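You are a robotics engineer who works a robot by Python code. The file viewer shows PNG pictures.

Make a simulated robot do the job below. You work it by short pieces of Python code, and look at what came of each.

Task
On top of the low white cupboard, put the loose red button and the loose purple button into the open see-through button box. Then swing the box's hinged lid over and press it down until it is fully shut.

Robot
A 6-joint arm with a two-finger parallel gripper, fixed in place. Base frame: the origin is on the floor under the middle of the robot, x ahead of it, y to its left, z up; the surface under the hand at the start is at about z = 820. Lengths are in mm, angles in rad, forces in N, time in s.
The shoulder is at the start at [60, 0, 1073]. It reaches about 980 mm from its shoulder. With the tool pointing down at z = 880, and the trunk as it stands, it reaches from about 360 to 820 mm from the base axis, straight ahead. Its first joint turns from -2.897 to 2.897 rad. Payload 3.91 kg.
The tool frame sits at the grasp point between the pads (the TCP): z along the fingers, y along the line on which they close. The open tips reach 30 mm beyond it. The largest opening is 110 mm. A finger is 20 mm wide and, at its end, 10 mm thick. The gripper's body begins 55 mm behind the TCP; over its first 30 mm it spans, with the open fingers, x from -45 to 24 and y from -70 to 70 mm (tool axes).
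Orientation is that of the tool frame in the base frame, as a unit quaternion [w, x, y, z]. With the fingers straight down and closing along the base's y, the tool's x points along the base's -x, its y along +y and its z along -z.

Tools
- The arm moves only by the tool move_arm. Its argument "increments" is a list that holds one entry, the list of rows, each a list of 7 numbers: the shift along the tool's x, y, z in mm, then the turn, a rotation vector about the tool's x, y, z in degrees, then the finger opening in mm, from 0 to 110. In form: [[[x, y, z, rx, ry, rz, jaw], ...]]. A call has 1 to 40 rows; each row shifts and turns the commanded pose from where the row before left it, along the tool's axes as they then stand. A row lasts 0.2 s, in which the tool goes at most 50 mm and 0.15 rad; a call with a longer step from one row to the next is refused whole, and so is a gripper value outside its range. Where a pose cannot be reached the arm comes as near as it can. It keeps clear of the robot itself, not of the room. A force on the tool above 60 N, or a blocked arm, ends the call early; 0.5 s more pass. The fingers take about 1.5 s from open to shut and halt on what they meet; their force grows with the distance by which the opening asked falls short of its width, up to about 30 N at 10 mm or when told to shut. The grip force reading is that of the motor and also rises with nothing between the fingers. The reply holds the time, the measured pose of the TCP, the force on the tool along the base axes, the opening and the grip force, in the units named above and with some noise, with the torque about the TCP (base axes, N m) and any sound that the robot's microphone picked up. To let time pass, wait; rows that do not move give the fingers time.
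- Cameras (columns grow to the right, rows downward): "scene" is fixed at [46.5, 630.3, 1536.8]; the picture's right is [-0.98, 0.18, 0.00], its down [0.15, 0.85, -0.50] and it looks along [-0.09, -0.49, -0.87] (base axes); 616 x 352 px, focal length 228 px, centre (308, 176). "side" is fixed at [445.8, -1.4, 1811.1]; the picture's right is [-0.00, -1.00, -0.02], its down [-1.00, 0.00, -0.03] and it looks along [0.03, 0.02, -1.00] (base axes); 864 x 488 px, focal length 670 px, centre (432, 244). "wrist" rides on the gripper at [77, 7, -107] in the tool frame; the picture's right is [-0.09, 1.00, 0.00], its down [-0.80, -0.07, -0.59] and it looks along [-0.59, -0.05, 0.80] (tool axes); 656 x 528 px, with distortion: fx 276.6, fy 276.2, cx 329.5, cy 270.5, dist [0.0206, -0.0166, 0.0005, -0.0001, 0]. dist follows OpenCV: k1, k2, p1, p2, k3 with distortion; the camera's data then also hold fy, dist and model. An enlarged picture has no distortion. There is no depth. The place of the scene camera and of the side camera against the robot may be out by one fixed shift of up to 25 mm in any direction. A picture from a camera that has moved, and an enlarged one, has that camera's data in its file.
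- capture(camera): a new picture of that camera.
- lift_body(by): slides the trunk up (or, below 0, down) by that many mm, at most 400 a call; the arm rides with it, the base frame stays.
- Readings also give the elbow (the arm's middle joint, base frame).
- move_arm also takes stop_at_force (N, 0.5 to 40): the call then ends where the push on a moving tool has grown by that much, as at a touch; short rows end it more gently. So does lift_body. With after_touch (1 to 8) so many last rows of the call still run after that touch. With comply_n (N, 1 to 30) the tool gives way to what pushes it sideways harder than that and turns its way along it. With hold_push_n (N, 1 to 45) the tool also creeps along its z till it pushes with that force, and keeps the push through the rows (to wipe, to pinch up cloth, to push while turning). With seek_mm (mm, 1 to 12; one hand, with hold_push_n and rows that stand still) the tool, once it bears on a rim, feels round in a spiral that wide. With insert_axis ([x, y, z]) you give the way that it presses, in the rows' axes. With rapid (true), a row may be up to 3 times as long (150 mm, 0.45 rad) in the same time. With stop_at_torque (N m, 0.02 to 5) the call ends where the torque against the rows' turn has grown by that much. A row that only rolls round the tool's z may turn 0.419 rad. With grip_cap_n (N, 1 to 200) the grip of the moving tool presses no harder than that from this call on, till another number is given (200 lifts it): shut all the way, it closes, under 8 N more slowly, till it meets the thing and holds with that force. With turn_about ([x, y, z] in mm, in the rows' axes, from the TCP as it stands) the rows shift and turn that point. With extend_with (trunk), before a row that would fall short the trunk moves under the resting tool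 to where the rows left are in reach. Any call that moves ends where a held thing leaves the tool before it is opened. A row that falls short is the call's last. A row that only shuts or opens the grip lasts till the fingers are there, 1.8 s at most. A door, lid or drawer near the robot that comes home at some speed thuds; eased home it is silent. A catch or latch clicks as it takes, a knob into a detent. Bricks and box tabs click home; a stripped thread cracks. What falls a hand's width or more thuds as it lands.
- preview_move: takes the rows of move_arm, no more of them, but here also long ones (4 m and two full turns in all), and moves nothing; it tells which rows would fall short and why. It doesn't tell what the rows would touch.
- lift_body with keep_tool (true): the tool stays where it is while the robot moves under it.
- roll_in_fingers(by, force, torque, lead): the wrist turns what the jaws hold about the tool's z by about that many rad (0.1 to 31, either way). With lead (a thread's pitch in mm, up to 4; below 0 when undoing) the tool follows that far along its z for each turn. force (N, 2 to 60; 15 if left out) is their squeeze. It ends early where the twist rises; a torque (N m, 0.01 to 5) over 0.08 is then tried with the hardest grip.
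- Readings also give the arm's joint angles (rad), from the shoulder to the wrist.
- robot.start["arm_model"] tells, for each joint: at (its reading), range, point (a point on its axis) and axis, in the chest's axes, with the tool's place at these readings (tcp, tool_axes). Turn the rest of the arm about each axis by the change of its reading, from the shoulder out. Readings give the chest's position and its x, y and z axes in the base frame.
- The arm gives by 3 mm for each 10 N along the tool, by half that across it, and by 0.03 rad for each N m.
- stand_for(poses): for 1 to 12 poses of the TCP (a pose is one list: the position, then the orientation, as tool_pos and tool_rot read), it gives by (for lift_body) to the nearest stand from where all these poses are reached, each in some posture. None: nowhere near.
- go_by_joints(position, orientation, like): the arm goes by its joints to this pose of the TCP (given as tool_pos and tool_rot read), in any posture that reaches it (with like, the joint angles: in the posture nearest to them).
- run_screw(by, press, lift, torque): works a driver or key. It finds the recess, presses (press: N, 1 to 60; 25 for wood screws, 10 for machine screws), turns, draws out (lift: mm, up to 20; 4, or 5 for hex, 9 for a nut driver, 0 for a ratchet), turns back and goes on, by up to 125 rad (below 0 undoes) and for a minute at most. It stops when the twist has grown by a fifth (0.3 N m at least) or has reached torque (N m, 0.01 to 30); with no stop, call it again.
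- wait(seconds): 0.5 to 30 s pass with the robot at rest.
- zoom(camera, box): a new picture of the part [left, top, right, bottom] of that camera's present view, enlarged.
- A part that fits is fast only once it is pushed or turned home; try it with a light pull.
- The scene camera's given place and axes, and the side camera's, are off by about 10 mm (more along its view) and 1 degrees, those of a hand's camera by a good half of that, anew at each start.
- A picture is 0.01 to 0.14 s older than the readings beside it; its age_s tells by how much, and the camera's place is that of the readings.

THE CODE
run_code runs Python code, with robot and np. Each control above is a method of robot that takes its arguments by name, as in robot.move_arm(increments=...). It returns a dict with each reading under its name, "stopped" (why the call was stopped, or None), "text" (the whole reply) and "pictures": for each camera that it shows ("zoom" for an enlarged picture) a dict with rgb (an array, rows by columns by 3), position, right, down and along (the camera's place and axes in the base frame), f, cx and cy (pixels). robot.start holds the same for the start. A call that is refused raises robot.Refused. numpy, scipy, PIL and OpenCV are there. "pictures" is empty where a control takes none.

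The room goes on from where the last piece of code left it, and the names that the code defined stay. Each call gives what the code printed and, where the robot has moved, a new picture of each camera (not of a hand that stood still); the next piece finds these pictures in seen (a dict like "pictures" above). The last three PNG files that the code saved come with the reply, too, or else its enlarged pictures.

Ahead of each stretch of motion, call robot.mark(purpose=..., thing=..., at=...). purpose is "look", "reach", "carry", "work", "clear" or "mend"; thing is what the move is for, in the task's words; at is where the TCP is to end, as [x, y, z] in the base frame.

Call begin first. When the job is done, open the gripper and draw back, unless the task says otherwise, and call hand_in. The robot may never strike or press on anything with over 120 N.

Request:
begin()

```text
The code runs in /workdir/runs/start0.
time: 0.0
tool_pos: [461.1, 273.4, 1103.4]
tool_rot: [0.0, -0.001, 1.0, 0.0]
wrist_force: [0.0, -0.8, 0.3]
torque: [-0.01, 0.0, 0.03]
opening: 110.1
grasp_force: 0.0
joint angles: [-0.599, 0.267, 0.0, 1.792, 0.0, 1.082, 0.6]
elbow: [179.0, 81.4, 1446.9]
trunk travel left (down, up): [-498.0, 112.0]
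chest position: [-0.5, 0.3, 1072.1]
chest axes: [[1.0, -0.0003, -0.0001], [0.0003, 1.0, -0.0001], [0.0001, 0.0001, 1.0]]
at 0 s; pictures: scene, wrist, side
```

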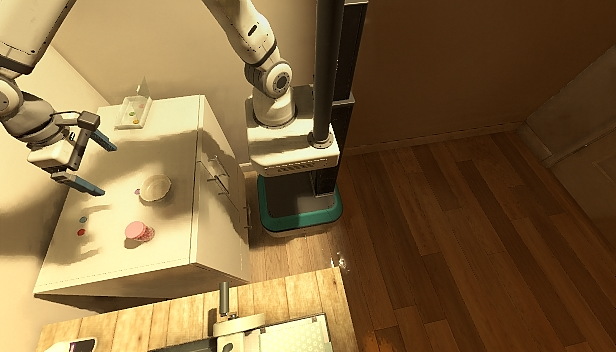

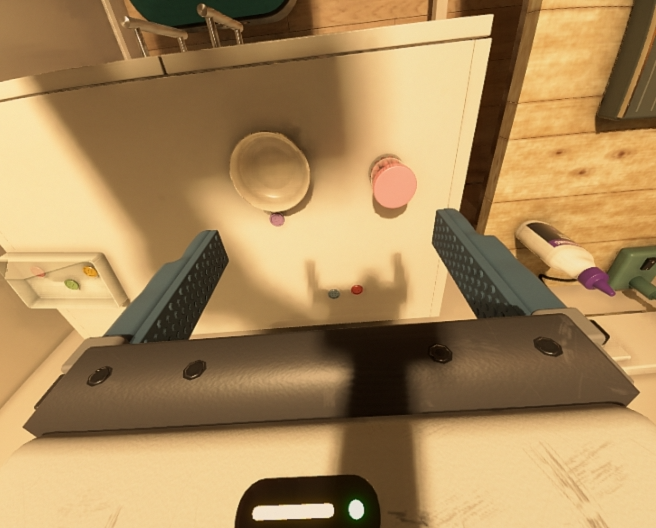

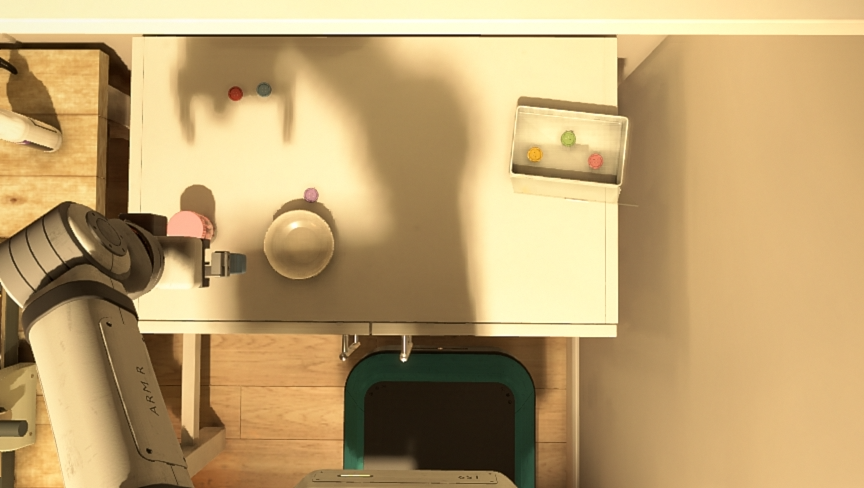

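```python
from PIL import Image
import cv2
print(robot.start.keys())
print(robot.start['arm_model'])
for k,p in robot.start['pictures'].items():
    print(k,{a:b for a,b in p.items() if a!='rgb'})
Z={}
def zm(name,cam,box):
    r=robot.zoom(camera=cam,box=box)
    p=r['pictures']['zoom']
    Z[name]=p
    Image.fromarray(p['rgb']).save(name+'.png')
    print(name,p['rgb'].shape,{a:b for a,b in p.items() if a!='rgb'})
    return p
zm('side_box','side',[490,80,660,220])
zm('scene_box','scene',[100,65,170,140])
zm('wrist_box','wrist',[0,220,150,340])
```

```text
dict_keys(['stopped', 'text', 'time', 'tool_pos', 'tool_rot', 'wrist_force', 'torque', 'opening', 'grasp_force', 'joint angles', 'elbow', 'trunk travel left (down, up)', 'chest position', 'chest axes', 'pictures', 'arm_model'])
{'at': [-0.59952, 0.26686, 0.0, 1.7921, 0.0, 1.08245, 0.5997], 'range': [[-2.86234, 2.86234], [-1.46608, 2.05949], [0.0, 0.0], [0.03491, 2.56563], [-2.86234, 2.86234], [-2.00713, 2.00713], [-3.00197, 3.00197]], 'point': [[59.9, -0.1, -159.8], [59.9, -0.1, 0.2], [86.0, 17.8, 115.9], [177.1, 80.0, 376.0], [278.1, 149.0, 353.9], [461.5, 274.4, 235.9], [461.5, 274.4, 165.9]], 'axis': [[0.0001, 0.0001, -1.0], [-0.5642, 0.8257, 0.0], [0.0, 0.0, 0.0], [-0.5642, 0.8257, 0.0], [0.7292, 0.4983, -0.469], [-0.5642, 0.8256, 0.0], [0.0001, 0.0, -1.0]], 'slides': [False, False, False, False, False, False, False], 'tcp': [461.6, 274.4, 30.9], 'tool_axes': [[-1.0, 0.0002, -0.0001], [0.0002, 1.0, 0.0], [0.0001, 0.0, -1.0]]}
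scene {'position': array([  46.5,  630.3, 1536.8]), 'right': array([-0.9845,  0.1752,  0.    ]), 'down': array([ 0.1517,  0.8526, -0.5001]), 'along': array([-0.0876, -0.4923, -0.866 ]), 'f': 228.2, 'cx': 308.0, 'cy': 176.0, 'age_s': 0.032}
wrist {'position': array([ 384.8,  281.3, 1210.1]), 'right': array([ 8.91e-02,  9.96e-01, -1.00e-04]), 'down': array([ 0.8007, -0.0715,  0.5947]), 'along': array([ 0.5924, -0.053 , -0.8038]), 'f': 276.6, 'cx': 329.5, 'cy': 270.5, 'fy': 276.2, 'dist': array([ 0.0206, -0.0166,  0.0005, -0.0001,  0.    ]), 'model': 'radial', 'age_s': 0.029}
side {'position': array([ 4.4580e+02, -1.4000e+00,  1.8111e+03]), 'right': array([-2.000e-04, -9.998e-01, -1.990e-02]), 'down': array([-9.994e-01,  9.000e-04, -3.410e-02]), 'along': array([ 0.0341,  0.0199, -0.9992]), 'f': 670.4, 'cx': 432.0, 'cy': 244.0, 'age_s': 0.044}
side_box (488, 864, 3) {'position': array([ 4.4580e+02, -1.4000e+00,  1.8111e+03]), 'right': array([-2.000e-04, -9.998e-01, -1.990e-02]), 'down': array([-9.994e-01,  9.000e-04, -3.410e-02]), 'along': array([ 0.0341,  0.0199, -0.9992]), 'f': 2336.8, 'cx': -66.5, 'cy': 571.7, 'age_s': 0.044}
scene_box (352, 616, 3) {'position': array([  46.5,  630.3, 1536.8]), 'right': array([-0.9845,  0.1752,  0.    ]), 'down': array([ 0.1517,  0.8526, -0.5001]), 'along': array([-0.0876, -0.4923, -0.866 ]), 'f': 1071.1, 'cx': 1119.9, 'cy': 521.0, 'age_s': 0.032}
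wrist_box (527, 656, 3) {'position': array([ 384.8,  281.3, 1210.1]), 'right': array([ 8.91e-02,  9.96e-01, -1.00e-04]), 'down': array([ 0.8007, -0.0715,  0.5947]), 'along': array([ 0.5924, -0.053 , -0.8038]), 'f': 1185.2, 'cx': 1420.1, 'cy': 223.4, 'age_s': 0.029}
at 0 s; pictures: side_box.png, scene_box.png, wrist_box.png
```

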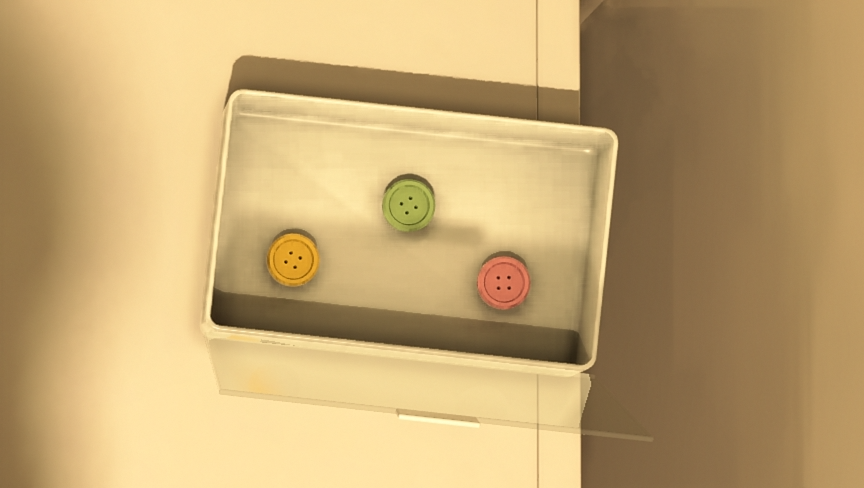

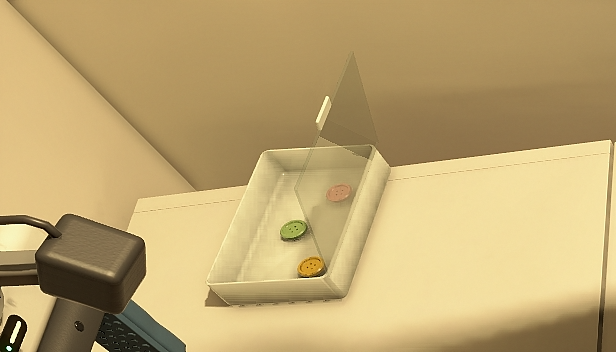

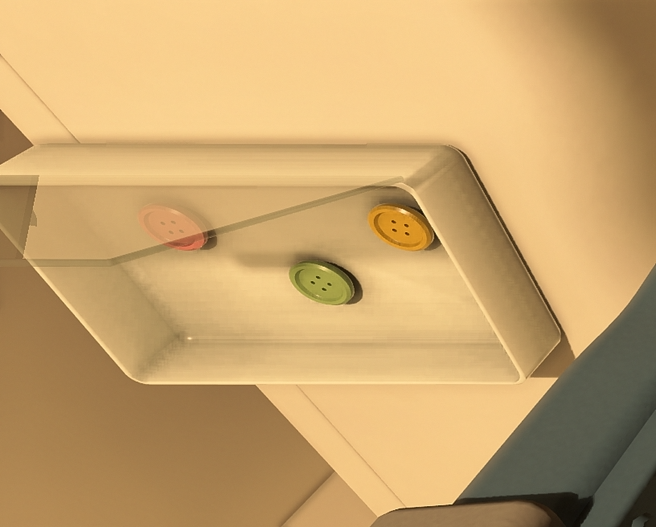

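```python
zm('side_btn','side',[200,65,360,155])
zm('side_pur','side',[230,170,390,290])
zm('wrist_pur','wrist',[220,130,330,240])
```

```text
side_btn (488, 864, 3) {'position': array([ 4.4580e+02, -1.4000e+00,  1.8111e+03]), 'right': array([-2.000e-04, -9.998e-01, -1.990e-02]), 'down': array([-9.994e-01,  9.000e-04, -3.410e-02]), 'along': array([ 0.0341,  0.0199, -0.9992]), 'f': 3620.1, 'cx': 1252.8, 'cy': 967.6, 'age_s': 0.044}
side_pur (488, 864, 3) {'position': array([ 4.4580e+02, -1.4000e+00,  1.8111e+03]), 'right': array([-2.000e-04, -9.998e-01, -1.990e-02]), 'down': array([-9.994e-01,  9.000e-04, -3.410e-02]), 'along': array([ 0.0341,  0.0199, -0.9992]), 'f': 2726.2, 'cx': 928.1, 'cy': 300.9, 'age_s': 0.044}
wrist_pur (527, 656, 3) {'position': array([ 384.8,  281.3, 1210.1]), 'right': array([ 8.91e-02,  9.96e-01, -1.00e-04]), 'down': array([ 0.8007, -0.0715,  0.5947]), 'along': array([ 0.5924, -0.053 , -0.8038]), 'f': 1328.6, 'cx': 588.8, 'cy': 673.6, 'age_s': 0.029}
at 0 s; pictures: side_btn.png, side_pur.png, wrist_pur.png
```

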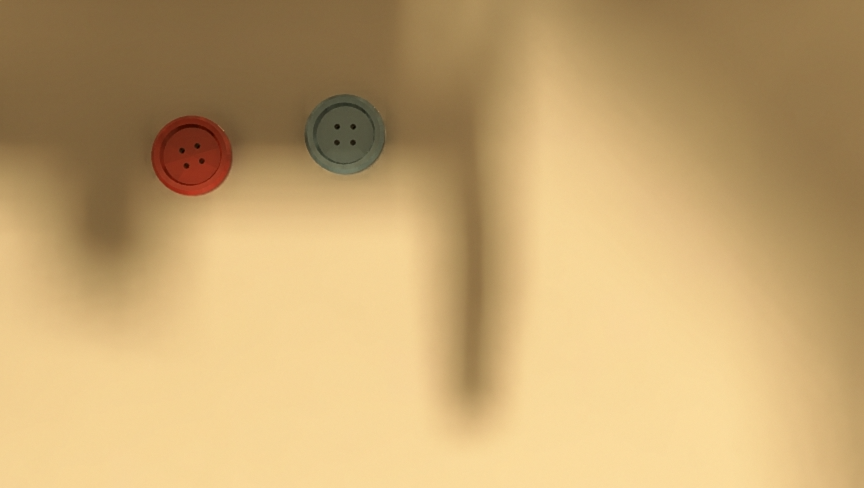

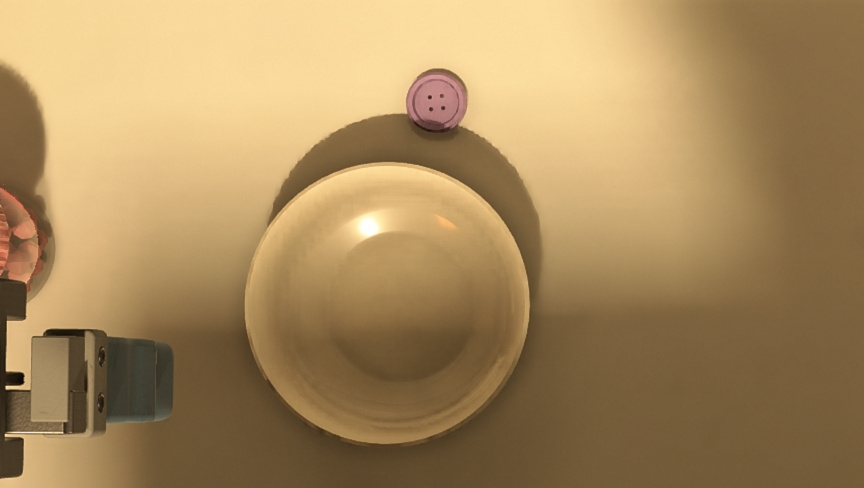

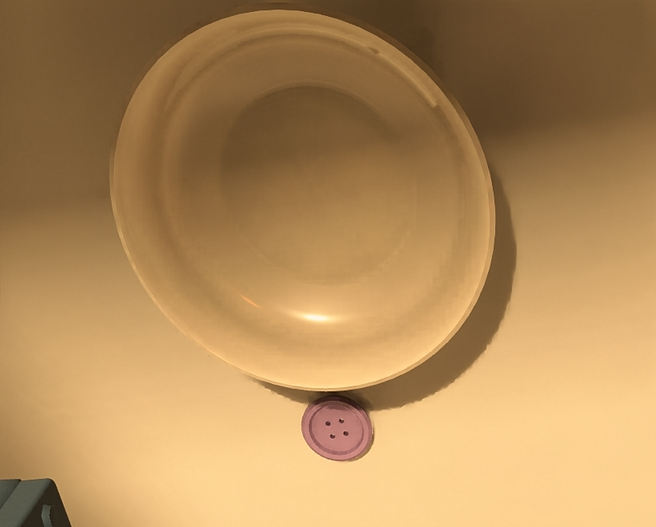

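```python
zm('wrist_red','wrist',[290,245,400,333])
zm('scene_btn','scene',[70,170,180,250])
zm('scene_box2','scene',[85,72,190,132])
```

```text
wrist_red (527, 656, 3) {'position': array([ 384.8,  281.3, 1210.1]), 'right': array([ 8.91e-02,  9.96e-01, -1.00e-04]), 'down': array([ 0.8007, -0.0715,  0.5947]), 'along': array([ 0.5924, -0.053 , -0.8038]), 'f': 1651.3, 'cx': 235.4, 'cy': 153.1, 'age_s': 0.029}
scene_btn (352, 616, 3) {'position': array([  46.5,  630.3, 1536.8]), 'right': array([-0.9845,  0.1752,  0.    ]), 'down': array([ 0.1517,  0.8526, -0.5001]), 'along': array([-0.0876, -0.4923, -0.866 ]), 'f': 1004.1, 'cx': 1113.2, 'cy': 26.4, 'age_s': 0.032}
scene_box2 (352, 616, 3) {'position': array([  46.5,  630.3, 1536.8]), 'right': array([-0.9845,  0.1752,  0.    ]), 'down': array([ 0.1517,  0.8526, -0.5001]), 'along': array([-0.0876, -0.4923, -0.866 ]), 'f': 1338.9, 'cx': 1308.3, 'cy': 610.1, 'age_s': 0.032}
at 0 s; pictures: wrist_red.png, scene_btn.png, scene_box2.png
```

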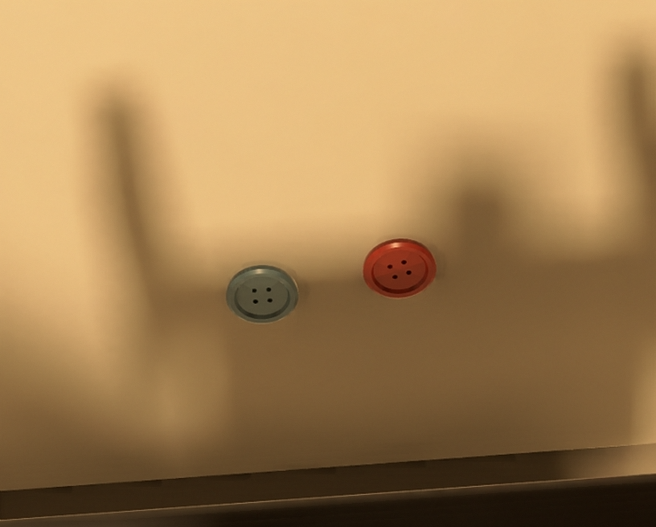

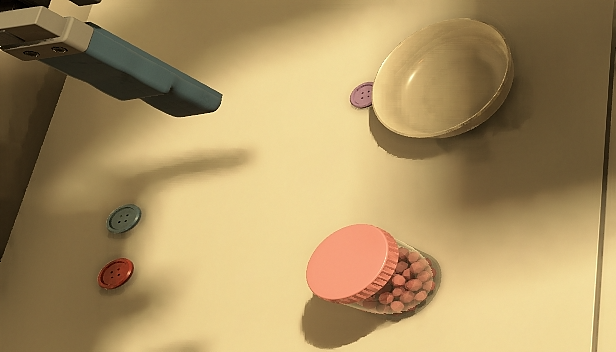

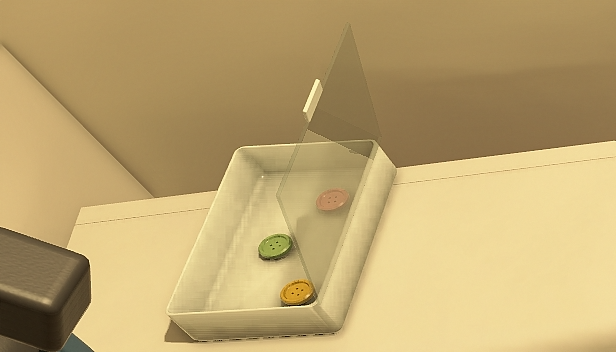

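```python
from scipy.spatial.transform import Rotation as Rot
from scipy.optimize import least_squares
np.set_printoptions(precision=2,suppress=True,linewidth=150)
def ray(p,u,v):
    if 'dist' in p and p['dist'] is not None:
        K=np.array([[p['f'],0,p['cx']],[0,p.get('fy',p['f']),p['cy']],[0,0,1]])
        x,y=cv2.undistortPoints(np.array([[[u,v]]],float),K,np.array(p['dist']))[0,0]
    else:
        x=(u-p['cx'])/p['f'];y=(v-p['cy'])/p['f']
    d=x*np.array(p['right'])+y*np.array(p['down'])+np.array(p['along'])
    return np.array(p['position'],float),d/np.linalg.norm(d)
def onz(p,u,v,z):
    o,d=ray(p,u,v);return o+d*(z-o[2])/d[2]
def tri(obs):
    A=np.zeros((3,3));b=np.zeros(3);rs=[]
    for n,u,v in obs:
        o,d=ray(Z[n],u,v);M=np.eye(3)-np.outer(d,d);A+=M;b+=M@o;rs.append((o,M))
    x=np.linalg.solve(A,b)
    return x,[round(float(np.linalg.norm(M@(x-o))),1) for o,M in rs]
OBS={
'red':[('side_btn',192,156),('wrist_red',399.5,269),('scene_btn',116,273)],
'blue':[('side_btn',345,134.5),('wrist_red',262,295),('scene_btn',124,219)],
'purple':[('side_pur',436.5,102),('wrist_pur',337,429),('scene_btn',365,95)],
'green':[('side_box',409,205),('wrist_box',321,284),('scene_box2',275,246)],
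'orange':[('side_box',293,260),('wrist_box',400,227),('scene_box2',297,292)],
'pink':[('side_box',503.5,283),('wrist_box',172,228),('scene_box2',332,199.5)],
'rimFL':[('side_box',233,94),('wrist_box',521,379),('scene_box2',169,312)],
'rimFR':[('side_box',614,132),('wrist_box',136,381),('scene_box2',239,148)],
'rimNL':[('side_box',207,329),('wrist_box',408,186),('scene_box2',318,305)],
'rimNR':[('side_box',591,368),('scene_box2',376,142)],
'lidR':[('side_box',653,438),('scene_box2',349,22)],
'lidL':[('side_box',220,391),('scene_box2',278,196),('wrist_box',108,264)],
'tabL':[('side_box',398,416),('scene_box2',307,118)],
'tabR':[('side_box',479,424),('scene_box2',319,81)],
}
for k,o in OBS.items():
    print(k,*tri(o),[onz(Z[n],u,v,824) for n,u,v in o])
```

```text
red [701.68 305.14 839.71] [2.1, 4.5, 2.8] [array([704.38, 311.71, 824.  ]), array([717.9 , 302.05, 824.  ]), array([715.02, 300.94, 824.  ])]
blue [707.41 263.88 840.44] [1.9, 4.2, 3.1] [array([710.14, 269.21, 824.  ]), array([724.71, 259.19, 824.  ]), array([721.85, 258.79, 824.  ])]
purple [552.32 193.05 845.15] [2.4, 4.2, 2.9] [array([552.2 , 197.51, 824.  ]), array([565.79, 184.65, 824.  ]), array([566.24, 183.22, 824.  ])]
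green [ 635.28 -174.72  852.67] [6.9, 5.0, 2.1] [array([ 634.62, -183.1 ,  824.  ]), array([ 659.76, -208.15,  824.  ]), array([ 662.57, -208.82,  824.  ])]
orange [ 612.21 -127.33  852.37] [6.2, 4.5, 1.9] [array([ 611.4 , -134.01,  824.  ]), array([ 634.27, -157.07,  824.  ]), array([ 637.94, -158.83,  824.  ])]
pink [ 603.38 -213.06  853.72] [7.3, 6.0, 2.1] [array([ 601.31, -222.63,  824.  ]), array([ 626.5, -249.7,  824. ]), array([ 630.39, -251.42,  824.  ])]
rimFL [ 674.96 -101.1   872.65] [4.9, 3.4, 1.6] [array([ 682.34, -108.99,  824.  ]), array([ 719.97, -153.92,  824.  ]), array([ 723.13, -154.81,  824.  ])]
rimFR [ 660.73 -253.12  873.99] [7.1, 5.5, 2.6] [array([ 665.34, -269.7 ,  824.  ]), array([ 705.75, -327.  ,  824.  ]), array([ 710.89, -322.11,  824.  ])]
rimNL [580.92 -90.24 872.89] [6.0, 5.6, 0.5] [array([582.17, -97.55, 824.  ]), array([ 615.31, -141.79,  824.  ]), array([ 620.88, -143.28,  824.  ])]
rimNR [ 562.53 -242.6   877.55] [4.5, 4.5] [array([ 565.18, -259.05,  824.  ]), array([ 608.45, -310.65,  824.  ])]
lidR [ 525.49 -240.27  971.4 ] [4.0, 4.0] [array([ 535.54, -284.72,  824.  ]), array([ 654.32, -464.07,  824.  ])]
lidL [545.61 -86.11 963.85] [5.9, 2.1, 4.2] [array([ 555.83, -102.92,  824.  ]), array([ 670.86, -262.36,  824.  ]), array([ 641.7 , -289.53,  824.  ])]
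tabL [ 534.21 -148.98  971.16] [4.7, 4.7] [array([ 545.06, -177.83,  824.  ]), array([ 666.01, -348.41,  824.  ])]
tabR [ 530.33 -177.39  975.33] [4.0, 4.0] [array([ 541.61, -211.84,  824.  ]), array([ 664.93, -392.1 ,  824.  ])]
at 0 s; pictures: none, as the robot has not moved
```

```python
zm('side_fing','side',[170,220,290,300])
zm('scene_fing','scene',[50,120,150,205])
zm('wrist_fing','wrist',[150,170,510,370])
```

```text
side_fing (488, 864, 3) {'position': array([ 445.8,   -1.4, 1811.1]), 'right': array([-0.  , -1.  , -0.02]), 'down': array([-1.  ,  0.  , -0.03]), 'along': array([ 0.03,  0.02, -1.  ]), 'f': 4089.3, 'cx': 1664.2, 'cy': 146.4, 'age_s': 0.044}
scene_fing (352, 616, 3) {'position': array([  46.5,  630.3, 1536.8]), 'right': array([-0.98,  0.18,  0.  ]), 'down': array([ 0.15,  0.85, -0.5 ]), 'along': array([-0.09, -0.49, -0.87]), 'f': 945.1, 'cx': 1169.4, 'cy': 231.9, 'age_s': 0.032}
wrist_fing (527, 656, 3) {'position': array([ 384.8,  281.3, 1210.1]), 'right': array([ 0.09,  1.  , -0.  ]), 'down': array([ 0.8 , -0.07,  0.59]), 'along': array([ 0.59, -0.05, -0.8 ]), 'f': 507.0, 'cx': 326.9, 'cy': 264.6, 'age_s': 0.029}
at 0 s; pictures: side_fing.png, scene_fing.png, wrist_fing.png
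```

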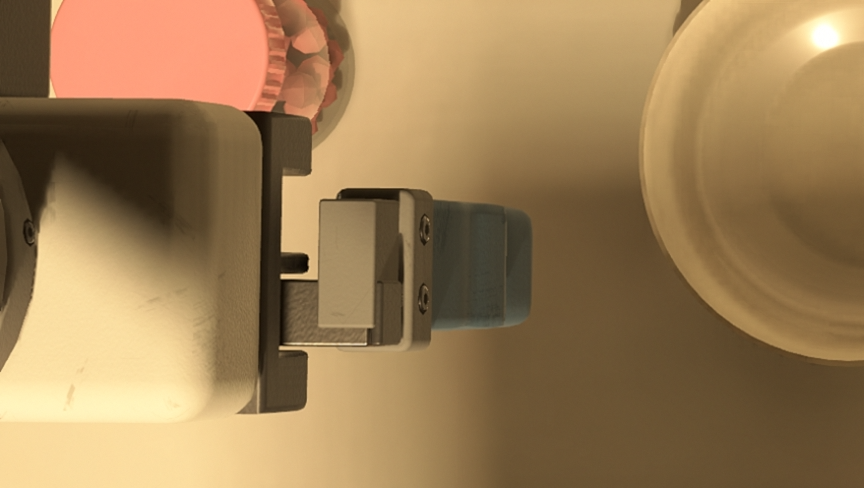

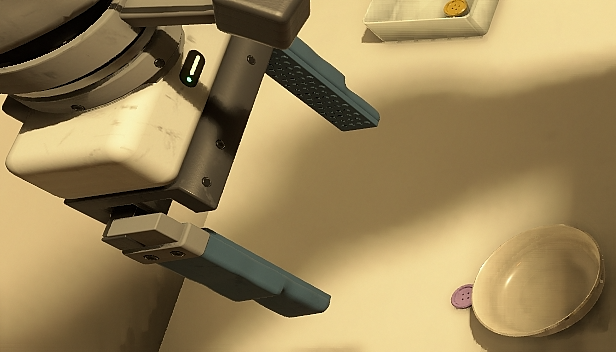

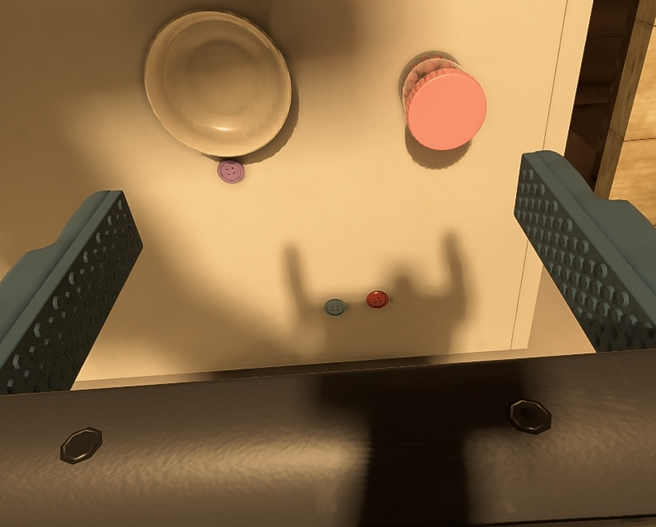

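```python
def proj(p,X):
    d=np.array(X,float)-p['position']
    z=d@p['along']
    return np.array([p['cx']+p['f']*(d@p['right'])/z,p['cy']+p['f']*(d@p['down'])/z])
T0=np.array(robot.start['tool_pos'])
for n in ['side_fing','scene_fing','wrist_fing']:
    for sy in(-1,1):
        for yy in (55,65):
            print(n,sy*yy,[proj(Z[n],T0+[sx*10,sy*yy,-30]) for sx in(-1,1)])
zm('wf_L','wrist',[170,210,270,290])
zm('wf_R','wrist',[400,190,500,270])
```

```text
side_fing -55 [array([533.47, 256.99]), array([534.49, 146.78])]
side_fing -65 [array([588.31, 256.97]), array([589.28, 146.73])]
side_fing 55 [array([-67.8, 257.2]), array([-66.23, 147.32])]
side_fing 65 [array([-122.28,  257.22]), array([-120.67,  147.37])]
scene_fing -55 [array([387.42, 135.4 ]), array([352.18, 140.16])]
scene_fing -65 [array([391.25, 122.18]), array([356.32, 126.86])]
scene_fing 55 [array([340.52, 297.52]), array([301.39, 303.34])]
scene_fing 65 [array([335.76, 313.97]), array([296.24, 319.9 ])]
wrist_fing -55 [array([138.29, 185.76]), array([157.39, 240.85])]
wrist_fing -65 [array([105.94, 188.4 ]), array([127.3 , 243.13])]
wrist_fing 55 [array([509.54, 155.44]), array([501.59, 214.82])]
wrist_fing 65 [array([544.76, 152.56]), array([534.14, 212.36])]
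wf_L (527, 656, 3) {'position': array([ 384.8,  281.3, 1210.1]), 'right': array([ 0.09,  1.  , -0.  ]), 'down': array([ 0.8 , -0.07,  0.59]), 'along': array([ 0.59, -0.05, -0.8 ]), 'f': 1824.3, 'cx': 1046.9, 'cy': 398.7, 'age_s': 0.029}
wf_R (527, 656, 3) {'position': array([ 384.8,  281.3, 1210.1]), 'right': array([ 0.09,  1.  , -0.  ]), 'down': array([ 0.8 , -0.07,  0.59]), 'along': array([ 0.59, -0.05, -0.8 ]), 'f': 1824.3, 'cx': -463.5, 'cy': 530.8, 'age_s': 0.029}
at 0 s; pictures: wf_L.png, wf_R.png
```

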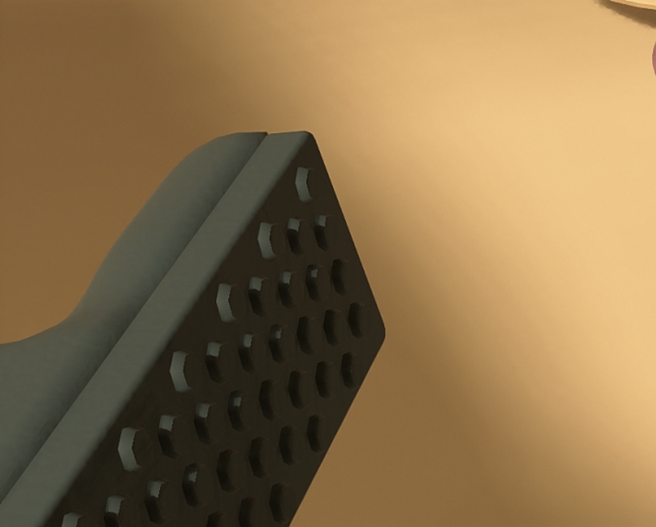

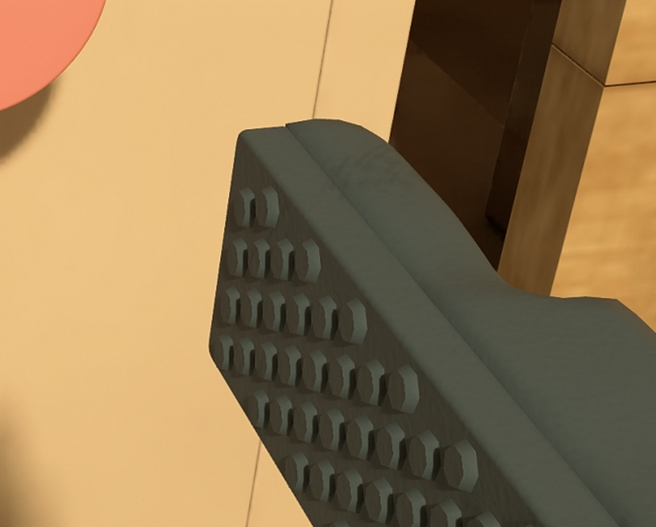

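```python
def camof(n):
    return 'side' if n.startswith('side') else 'scene' if n.startswith('scene') else 'wrist'
def corr(p,c):
    B=np.array([p['right'],p['down'],p['along']]).T
    U,_,Vt=np.linalg.svd(B);B=U@Vt
    B2=B@Rot.from_rotvec(np.radians(c[3:6])).as_matrix()
    q=dict(p);q['position']=p['position']+B@c[:3];q['right'],q['down'],q['along']=B2.T
    return q
KNOWN=[ # picture,u,v,X,sigma mm
('wf_L',313,130,T0+[-10,-55.7,-30],.7),('wf_L',387,335,T0+[10,-55.7,-30],.7),
('wf_R',238,129,T0+[-10,55.7,-30],.7),('wf_R',208,350,T0+[10,55.7,-30],.7),
('side_fing',532,267,T0+[0,-63.5,-28],1.5),
('scene_fing',377,126,T0+[-10,-55.7,-30],1.5),('scene_fing',342,131,T0+[10,-55.7,-30],1.5),
('scene_fing',331,296,T0+[-10,55.7,-30],1.5),
]
SAMEZ=[(['red','blue','purple'],.3),(['green','orange','pink'],.3),(['rimFL','rimFR','rimNL','rimNR'],.7),(['lidL','lidR'],1),(['red','green'],3)]
def bundle(verbose=True,zprior=(824,10)):
    names=list(OBS)
    x0=np.r_[np.zeros(18),np.concatenate([tri(OBS[k])[0] for k in names])]
    def unpack(x):
        return {'side':x[:6],'scene':x[6:12],'wrist':x[12:18]},{k:x[18+3*i:21+3*i] for i,k in enumerate(names)}
    def res(x,rep=False):
        C,P=unpack(x);r=[]
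        cache={}
        def cp(n):
            if n not in cache: cache[n]=corr(Z[n],C[camof(n)])
            return cache[n]
        for k in names:
            for n,u,v in OBS[k]:
                p=cp(n);dist=(P[k]-p['position'])@p['along']
                e=(proj(p,P[k])-[u,v])*dist/p['f']
                s=0.5 if k in('red','blue','purple','green','orange','pink') else 1.5
                if rep and np.abs(e).max()>1.2: print('  res',k,n,e)
                r+=list(e/s)
        for n,u,v,X,s in KNOWN:
            p=cp(n);dist=(X-p['position'])@p['along']
            e=(proj(p,X)-[u,v])*dist/p['f'];r+=list(e/s)
            if rep and np.abs(e).max()>0.8: print('  known',n,e)
        for ks,s in SAMEZ:
            zs=np.array([P[k][2] for k in ks]);r+=list((zs-zs.mean())/s)
        r+=list(C['side']/[14,14,20,1,1,1])+list(C['scene']/[14,14,20,1,1,1])+list(C['wrist']/[5,5,8,.6,.6,.6])
        r.append((P['red'][2]-zprior[0])/zprior[1])
        return np.array(r)
    s=least_squares(res,x0,loss='soft_l1')
    C,P=unpack(s.x)
    sd=np.sqrt(np.diag(np.linalg.inv(s.jac.T@s.jac)));Cs,Ps=unpack(sd)
    if verbose:
        res(s.x,True)
        for k in C: print(k,C[k],Cs[k])
        for k in P: print(k,P[k],Ps[k])
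    return C,P
C,P=bundle()
```

```text
res rimNL wrist_box [-0.41 -1.36]
side [-3.75 -7.7   9.01  0.39  0.73 -0.44] [6.22 6.91 9.2  0.48 0.46 0.33]
scene [-4.7  -1.23 12.49 -0.89 -0.06  0.5 ] [5.78 4.56 6.32 0.28 0.3  0.34]
wrist [ 0.01 -0.95  9.08  0.31  0.1   0.52] [0.99 0.95 0.9  0.32 0.32 0.27]
red [714.71 301.87 821.8 ] [4.29 2.04 4.46]
blue [720.89 260.01 821.73] [4.36 2.07 4.47]
purple [564.72 187.79 821.73] [2.54 1.89 4.43]
green [ 649.47 -189.28  825.71] [4.51 6.6  5.23]
orange [ 625.89 -140.64  825.76] [4.07 5.86 5.19]
pink [ 616.95 -228.9   825.78] [4.31 7.15 5.24]
rimFL [ 690.06 -113.89  846.93] [4.82 5.68 5.07]
rimFR [ 675.4  -269.84  846.84] [5.14 7.88 5.12]
rimNL [ 593.64 -102.49  846.86] [3.67 5.31 5.03]
rimNR [ 578.41 -259.19  846.75] [4.13 7.61 5.09]
lidR [ 539.56 -256.45  942.13] [3.64 7.1  3.75]
lidL [556.14 -96.99 942.19] [3.01 4.83 3.58]
tabL [ 547.64 -161.57  945.18] [3.28 5.71 3.87]
tabR [ 543.87 -191.01  948.31] [3.4  6.13 3.94]
at 0 s; pictures: none, as the robot has not moved
```

```python
def cz(n): return corr(Z[n],C[camof(n)])
Z['side0']=robot.start['pictures']['side']; Z['scene0']=robot.start['pictures']['scene']
for z in (835,845,855,865):
    a=[onz(cz('side_pur'),u,v,z)[:2] for u,v in[(245,303),(529,303),(387,162),(387,444)]]
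    b=[onz(cz('wrist_pur'),u,v,z)[:2] for u,v in[(113,170),(495,225),(280,10),(330,391)]]
    c=np.mean(a,0);print(z,c,[np.linalg.norm(x-c).round(1) for x in a],[np.linalg.norm(x-c).round(1) for x in b])
print('back edge',onz(cz('side0'),236,37,820),onz(cz('side0'),600,37,820))
print('right edge',onz(cz('side0'),618,100,820),onz(cz('side0'),618,300,820))
print('jar',onz(cz('side_fing'),160,55,885),onz(cz('wrist_fing'),447,112,885))
def q2R(q): return Rot.from_quat([q[1],q[2],q[3],q[0]])
def R2q(R): x,y,z,w=R.as_quat();return [w,x,y,z]
RD=Rot.from_matrix(np.diag([-1.,1,-1]))
def Ryaw(deg): return Rot.from_euler('z',deg,degrees=True)*RD
print(robot.stand_for(poses=[[715,302,849]+R2q(Ryaw(30)),[715,302,940]+R2q(Ryaw(30)),[565,188,849]+R2q(Ryaw(-14)),[645,-190,860]+R2q(Ryaw(0)),[645,-100,1000]+R2q(Ryaw(0)),[510,-175,950]+R2q(Ryaw(-5))]))
zm('side_wall','side',[100,0,400,130])
zm('scene_wall','scene',[0,60,260,320])
```

```text
835 [491.44 201.86] [np.float64(50.6), np.float64(50.6), np.float64(50.2), np.float64(50.1)] [np.float64(56.4), np.float64(46.2), np.float64(47.1), np.float64(55.8)]
845 [491.05 199.8 ] [np.float64(50.1), np.float64(50.0), np.float64(49.7), np.float64(49.6)] [np.float64(51.4), np.float64(48.6), np.float64(48.3), np.float64(51.3)]
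855 [490.66 197.74] [np.float64(49.5), np.float64(49.5), np.float64(49.2), np.float64(49.1)] [np.float64(46.7), np.float64(51.1), np.float64(49.8), np.float64(47.1)]
865 [490.27 195.68] [np.float64(49.0), np.float64(49.0), np.float64(48.7), np.float64(48.6)] [np.float64(42.4), np.float64(53.9), np.float64(51.7), np.float64(43.3)]
back edge [800.46 303.43 820.  ] [ 802.92 -237.47  820.  ]
right edge [ 708.72 -263.7   820.  ] [ 414.08 -262.41  820.  ]
jar [509.71 348.13 885.  ] [508.54 348.44 885.  ]
{'stopped': None, 'text': 'by: 0.0', 'by': 0.0, 'pictures': {}}
side_wall (488, 864, 3) {'position': array([ 445.8,   -1.4, 1811.1]), 'right': array([-0.  , -1.  , -0.02]), 'down': array([-1.  ,  0.  , -0.03]), 'along': array([ 0.03,  0.02, -1.  ]), 'f': 1930.7, 'cx': 956.2, 'cy': 702.7, 'age_s': 0.044}
scene_wall (352, 616, 3) {'position': array([  46.5,  630.3, 1536.8]), 'right': array([-0.98,  0.18,  0.  ]), 'down': array([ 0.15,  0.85, -0.5 ]), 'along': array([-0.09, -0.49, -0.87]), 'f': 309.0, 'cx': 417.0, 'cy': 157.0, 'age_s': 0.032}
at 0 s; pictures: scene, wrist, side, side_wall.png, scene_wall.png
```

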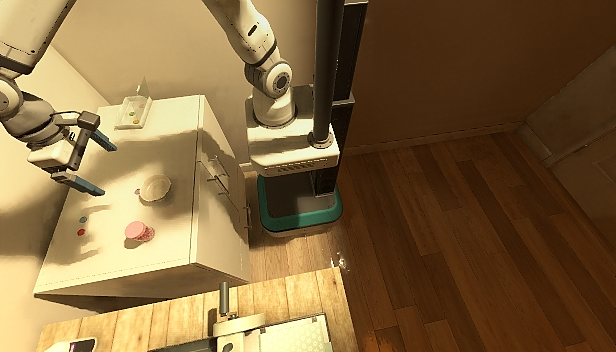

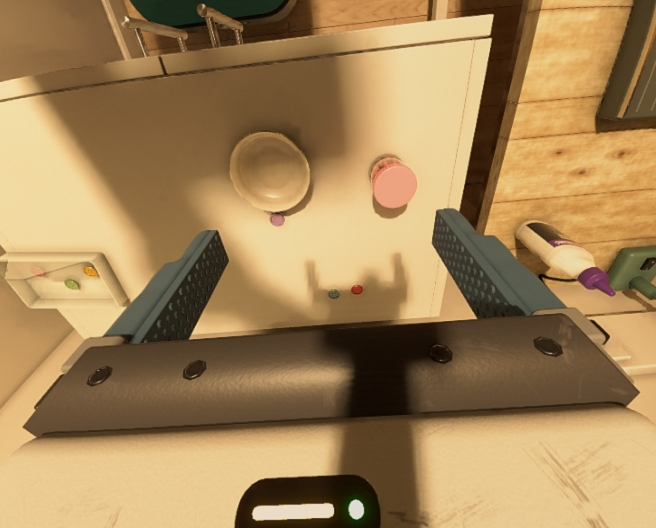

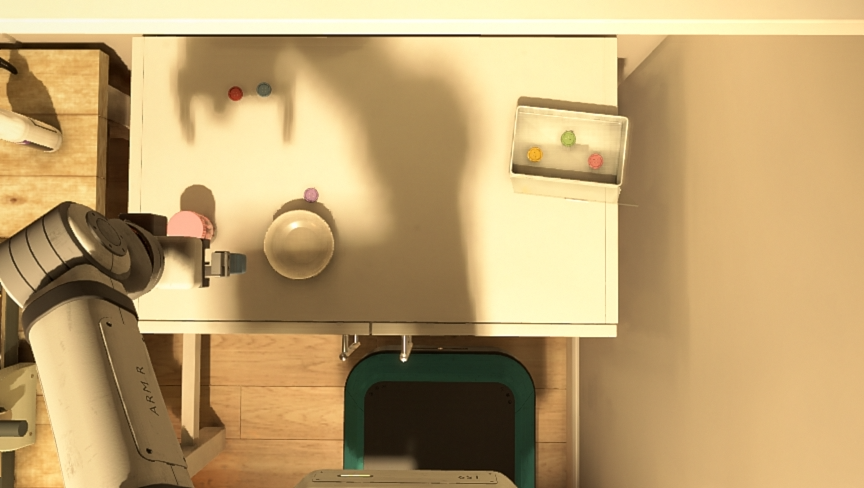

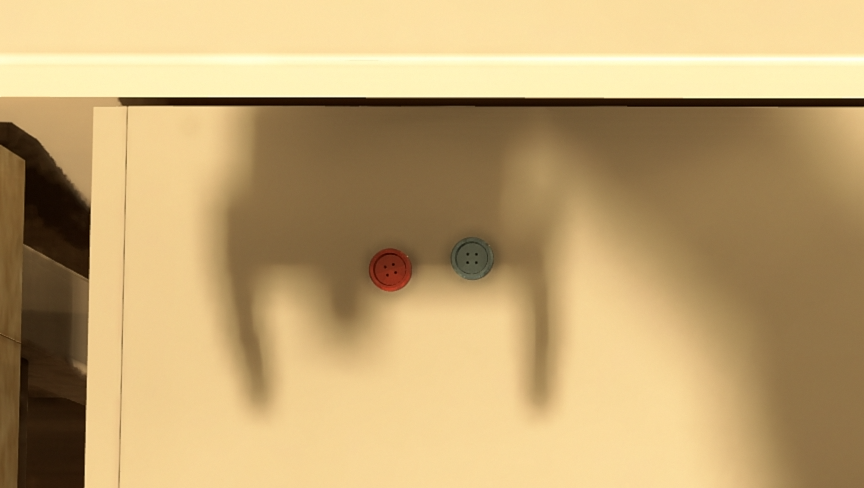

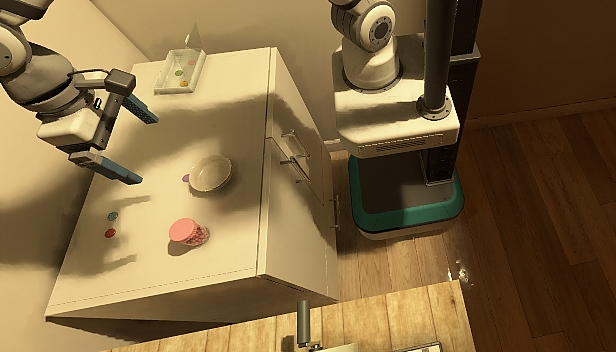

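```python
S={'pos':np.array(robot.start['tool_pos']),'R':q2R(robot.start['tool_rot']),'jaw':110.}
def upd(r,show=True):
    S['pos']=np.array(r['tool_pos']);S['R']=q2R(r['tool_rot']);S['r']=r
    if show: print(r['text'])
    return r
def rows_from(poses,p0=None,R0=None):
    p=S['pos'].copy() if p0 is None else np.array(p0,float);R=S['R'] if R0 is None else R0;rows=[]
    for q,Rq,j in poses:
        rows.append([float(v) for v in list(R.inv().apply(np.array(q)-p))+list((R.inv()*Rq).as_rotvec(degrees=True))+[j]]);p=np.array(q,float);R=Rq
    return rows
from math import comb
def bez(ctrl,R1,j1,n,R0=None,j0=None,rot_span=(0,1)):
    pts=np.array([S['pos']]+[np.array(c,float) for c in ctrl]);m=len(pts)-1
    t=np.linspace(0,1,400);B=sum(np.outer(comb(m,i)*t**i*(1-t)**(m-i),pts[i]) for i in range(m+1))
    L=np.r_[0,np.cumsum(np.linalg.norm(np.diff(B,axis=0),axis=1))];L/=L[-1]
    R0=S['R'] if R0 is None else R0;j0=S['jaw'] if j0 is None else j0
    rv=(R0.inv()*R1).as_rotvec();out=[]
    for k in range(1,n+1):
        u=k/n;s=u*u*(3-2*u)
        sr=np.clip((s-rot_span[0])/(rot_span[1]-rot_span[0]),0,1)
        out.append((np.array([np.interp(s,L,B[:,i]) for i in range(3)]),R0*Rot.from_rotvec(rv*sr),j1))
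    return out
def go(poses,**kw):
    r=robot.move_arm(increments=[rows_from(poses)],**kw);S['jaw']=poses[-1][2];return upd(r)
ps=bez([[530,280,950],[700,300,950],[714,302,895]],Ryaw(0),32,14)
print(np.array([p[0] for p in ps]))
print(robot.preview_move(increments=[rows_from(ps+[([714,302,846],Ryaw(0),32)])])['text'])
zm('side_tr','side',[560,0,864,170]);zm('scene_tl','scene',[0,0,175,100])
```

```text
[[ 463.16  273.6  1098.93]
 [ 469.35  274.21 1086.62]
 [ 480.1   275.29 1068.4 ]
 [ 496.    276.95 1046.53]
 [ 517.28  279.23 1023.39]
 [ 543.45  282.11 1001.14]
 [ 573.18  285.44  981.2 ]
 [ 604.59  289.02  964.06]
 [ 635.59  292.6   949.38]
 [ 664.09  295.94  936.3 ]
 [ 687.91  298.77  923.7 ]
 [ 704.59  300.79  910.89]
 [ 712.4   301.78  899.65]
 [ 714.    302.    895.  ]]
every row is in reach
side_tr (488, 864, 3) {'position': array([ 445.8,   -1.4, 1811.1]), 'right': array([-0.  , -1.  , -0.02]), 'down': array([-1.  ,  0.  , -0.03]), 'along': array([ 0.03,  0.02, -1.  ]), 'f': 1905.3, 'cx': -363.8, 'cy': 693.5, 'age_s': 0.044}
scene_tl (352, 616, 3) {'position': array([  46.5,  630.3, 1536.8]), 'right': array([-0.98,  0.18,  0.  ]), 'down': array([ 0.15,  0.85, -0.5 ]), 'along': array([-0.09, -0.49, -0.87]), 'f': 803.3, 'cx': 1084.2, 'cy': 619.5, 'age_s': 0.032}
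at 0 s; pictures: scene, wrist, side, side_tr.png, scene_tl.png
```

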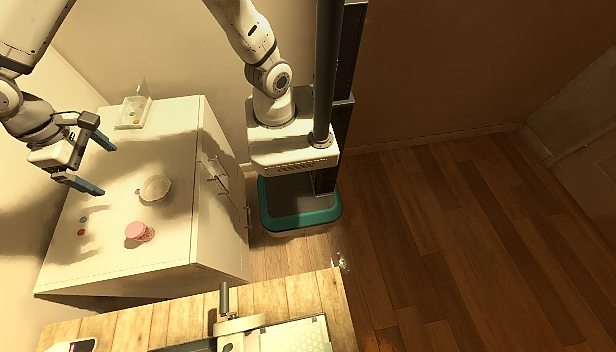

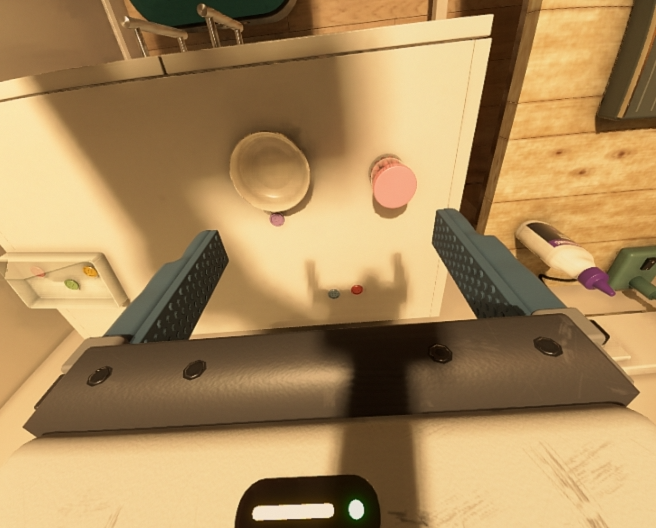

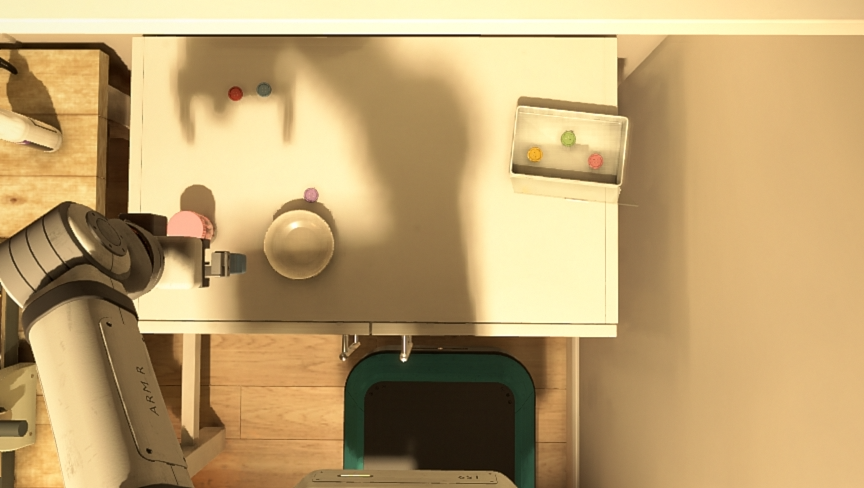

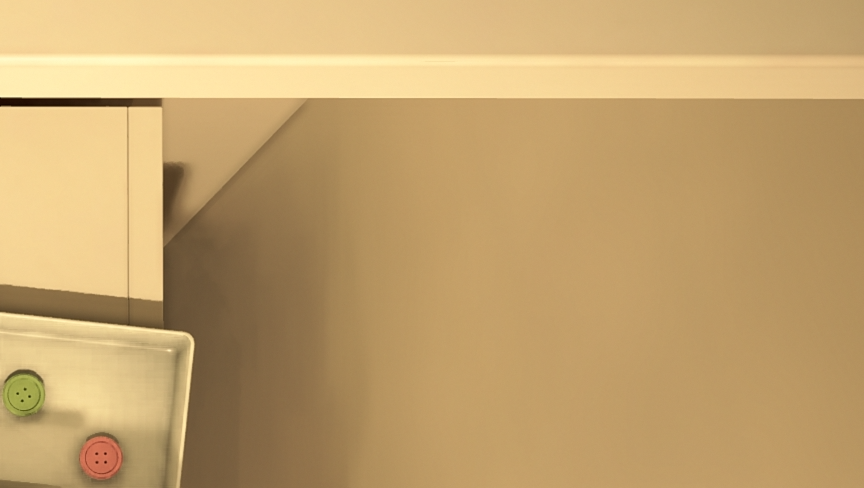

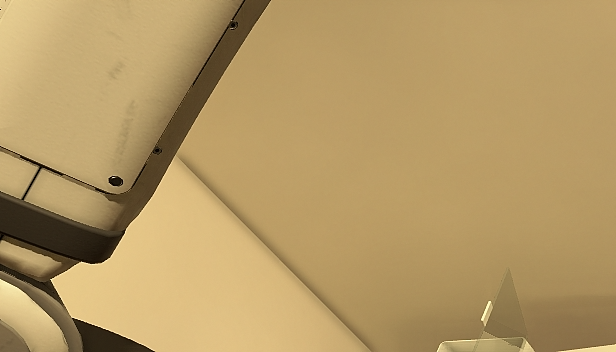

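```python
robot.mark(purpose='reach',thing='loose red button',at=[715,302,849])
r=go(ps)
zm('wrist_r1','wrist',[200,190,420,367])
```

```text
time: 3.2
tool_pos: [716.1, 302.2, 894.9]
tool_rot: [-0.001, -0.001, 1.0, 0.0]
wrist_force: [-0.3, -0.3, -0.3]
torque: [0.0, 0.02, 0.03]
opening: 32.2
grasp_force: 0.1
joint angles: [-0.433, 1.087, 0.0, 0.929, 0.0, 1.127, 0.433]
elbow: [397.4, 155.6, 1226.6]
joints allow a turn about the tool's z of: [2.443, -3.316]
trunk travel left (down, up): [-498.0, 112.0]
chest position: [-0.4, 0.3, 1072.1]
chest axes: [[1.0, -0.0002, -0.0002], [0.0002, 1.0, -0.0001], [0.0002, 0.0001, 1.0]]
wrist_r1 (527, 656, 3) {'position': array([ 637.9,  309.5, 1001.1]), 'right': array([ 0.09,  1.  , -0.  ]), 'down': array([ 0.8 , -0.07,  0.59]), 'along': array([ 0.59, -0.05, -0.8 ]), 'f': 824.6, 'cx': 385.6, 'cy': 239.9, 'age_s': 0.051}
at 3 s; pictures: scene, wrist, side, wrist_r1.png
```

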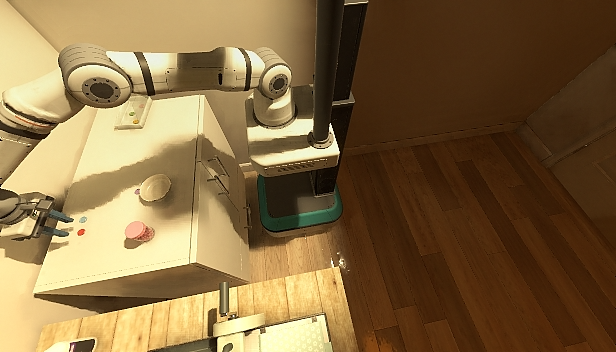

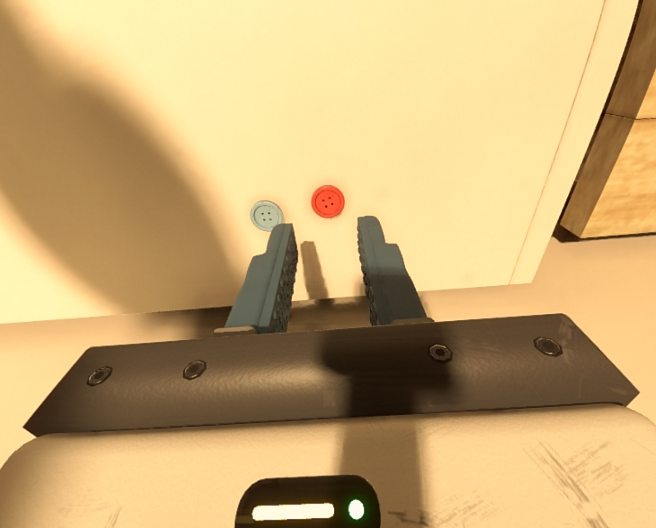

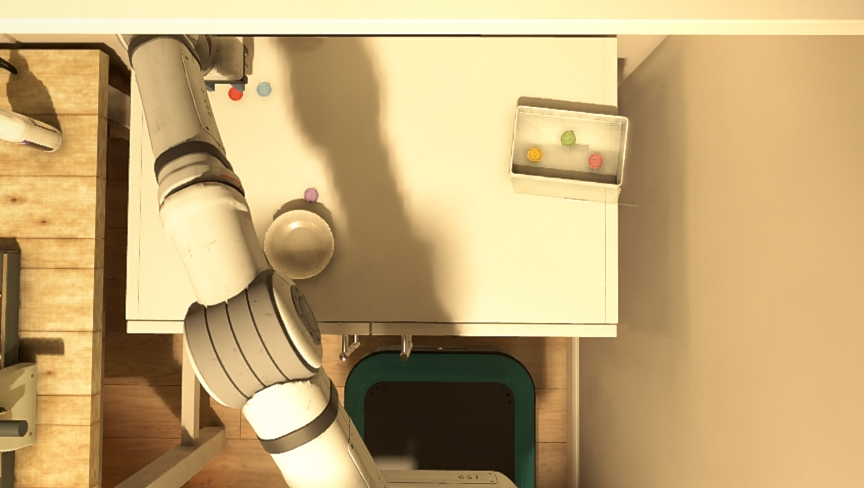

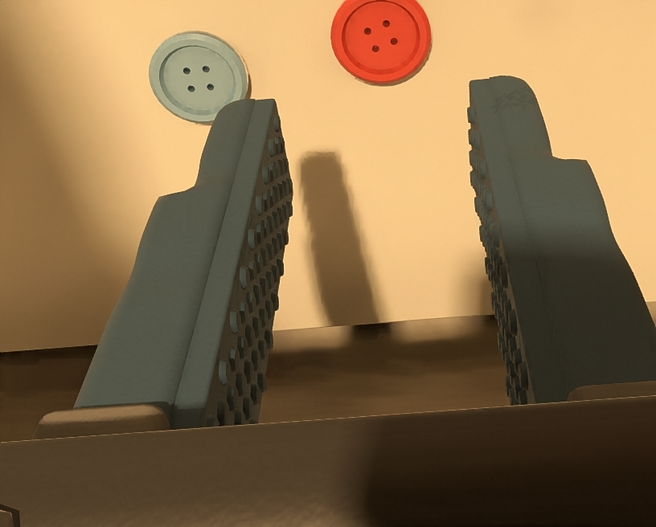

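```python
OBS['red'].append(('wrist_r1',380.7,36.2));OBS['blue'].append(('wrist_r1',198.7,78.7))
T1=S['pos'].copy();R1=S['R']
KNOWN+=[('wrist_r1',274.5,98,T1+R1.apply([10,-16.8,30]),.5),('wrist_r1',470,80,T1+R1.apply([10,16.8,30]),.5)]
C,P=bundle()
p=cz('wrist_r1')
for z in (818,821,824): print(z,onz(p,380.7,36.2,z),np.linalg.norm(onz(p,331,36,z)-onz(p,431,36,z)))
zm('scene_r1','scene',[20,190,110,250])
```

```text
res rimNL wrist_box [-0.34 -1.47]
  known wf_L [-0.64 -1.07]
  known wrist_r1 [0.44 1.07]
  known wrist_r1 [0.41 1.07]
side [ -2.7  -10.01  12.72   0.23   0.58  -0.55] [5.83 6.06 6.78 0.38 0.4  0.26]
scene [-7.02 -3.   13.79 -0.92  0.02  0.32] [2.75 2.6  4.75 0.23 0.27 0.17]
wrist [0.15 0.46 9.44 0.6  0.19 0.47] [0.53 0.71 1.04 0.19 0.13 0.28]
red [712.6  302.75 822.53] [1.29 0.6  2.87]
blue [718.74 261.1  822.45] [1.32 0.83 2.86]
purple [563.62 188.8  822.5 ] [0.93 1.26 2.82]
green [ 648.48 -186.18  826.3 ] [2.56 4.28 3.64]
orange [ 624.98 -137.92  826.37] [2.25 3.83 3.6 ]
pink [ 616.21 -225.71  826.4 ] [2.6  4.74 3.64]
rimFL [ 688.82 -111.11  847.34] [2.68 3.72 3.67]
rimFR [ 674.46 -266.21  847.24] [3.2  5.19 3.71]
rimNL [ 592.95 -100.18  847.3 ] [2.23 3.66 3.63]
rimNR [ 578.05 -256.02  847.19] [2.84 5.24 3.69]
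lidR [ 539.62 -253.54  942.32] [2.85 5.   3.02]
lidL [555.97 -94.94 942.39] [2.11 3.46 2.84]
tabL [ 547.53 -159.21  945.31] [2.52 4.09 3.27]
tabR [ 543.84 -188.5   948.43] [2.64 4.4  3.35]
818 [714.45 302.59 818.  ] 22.30993284526201
821 [713.25 302.7  821.  ] 21.929164255932704
824 [712.04 302.82 824.  ] 21.54839566660347
scene_r1 (352, 616, 3) {'position': array([  46.5,  630.3, 1536.8]), 'right': array([-0.98,  0.18,  0.  ]), 'down': array([ 0.15,  0.85, -0.5 ]), 'along': array([-0.09, -0.49, -0.87]), 'f': 1338.9, 'cx': 1733.6, 'cy': -82.1, 'age_s': 0.02}
at 3 s; pictures: scene_r1.png
```

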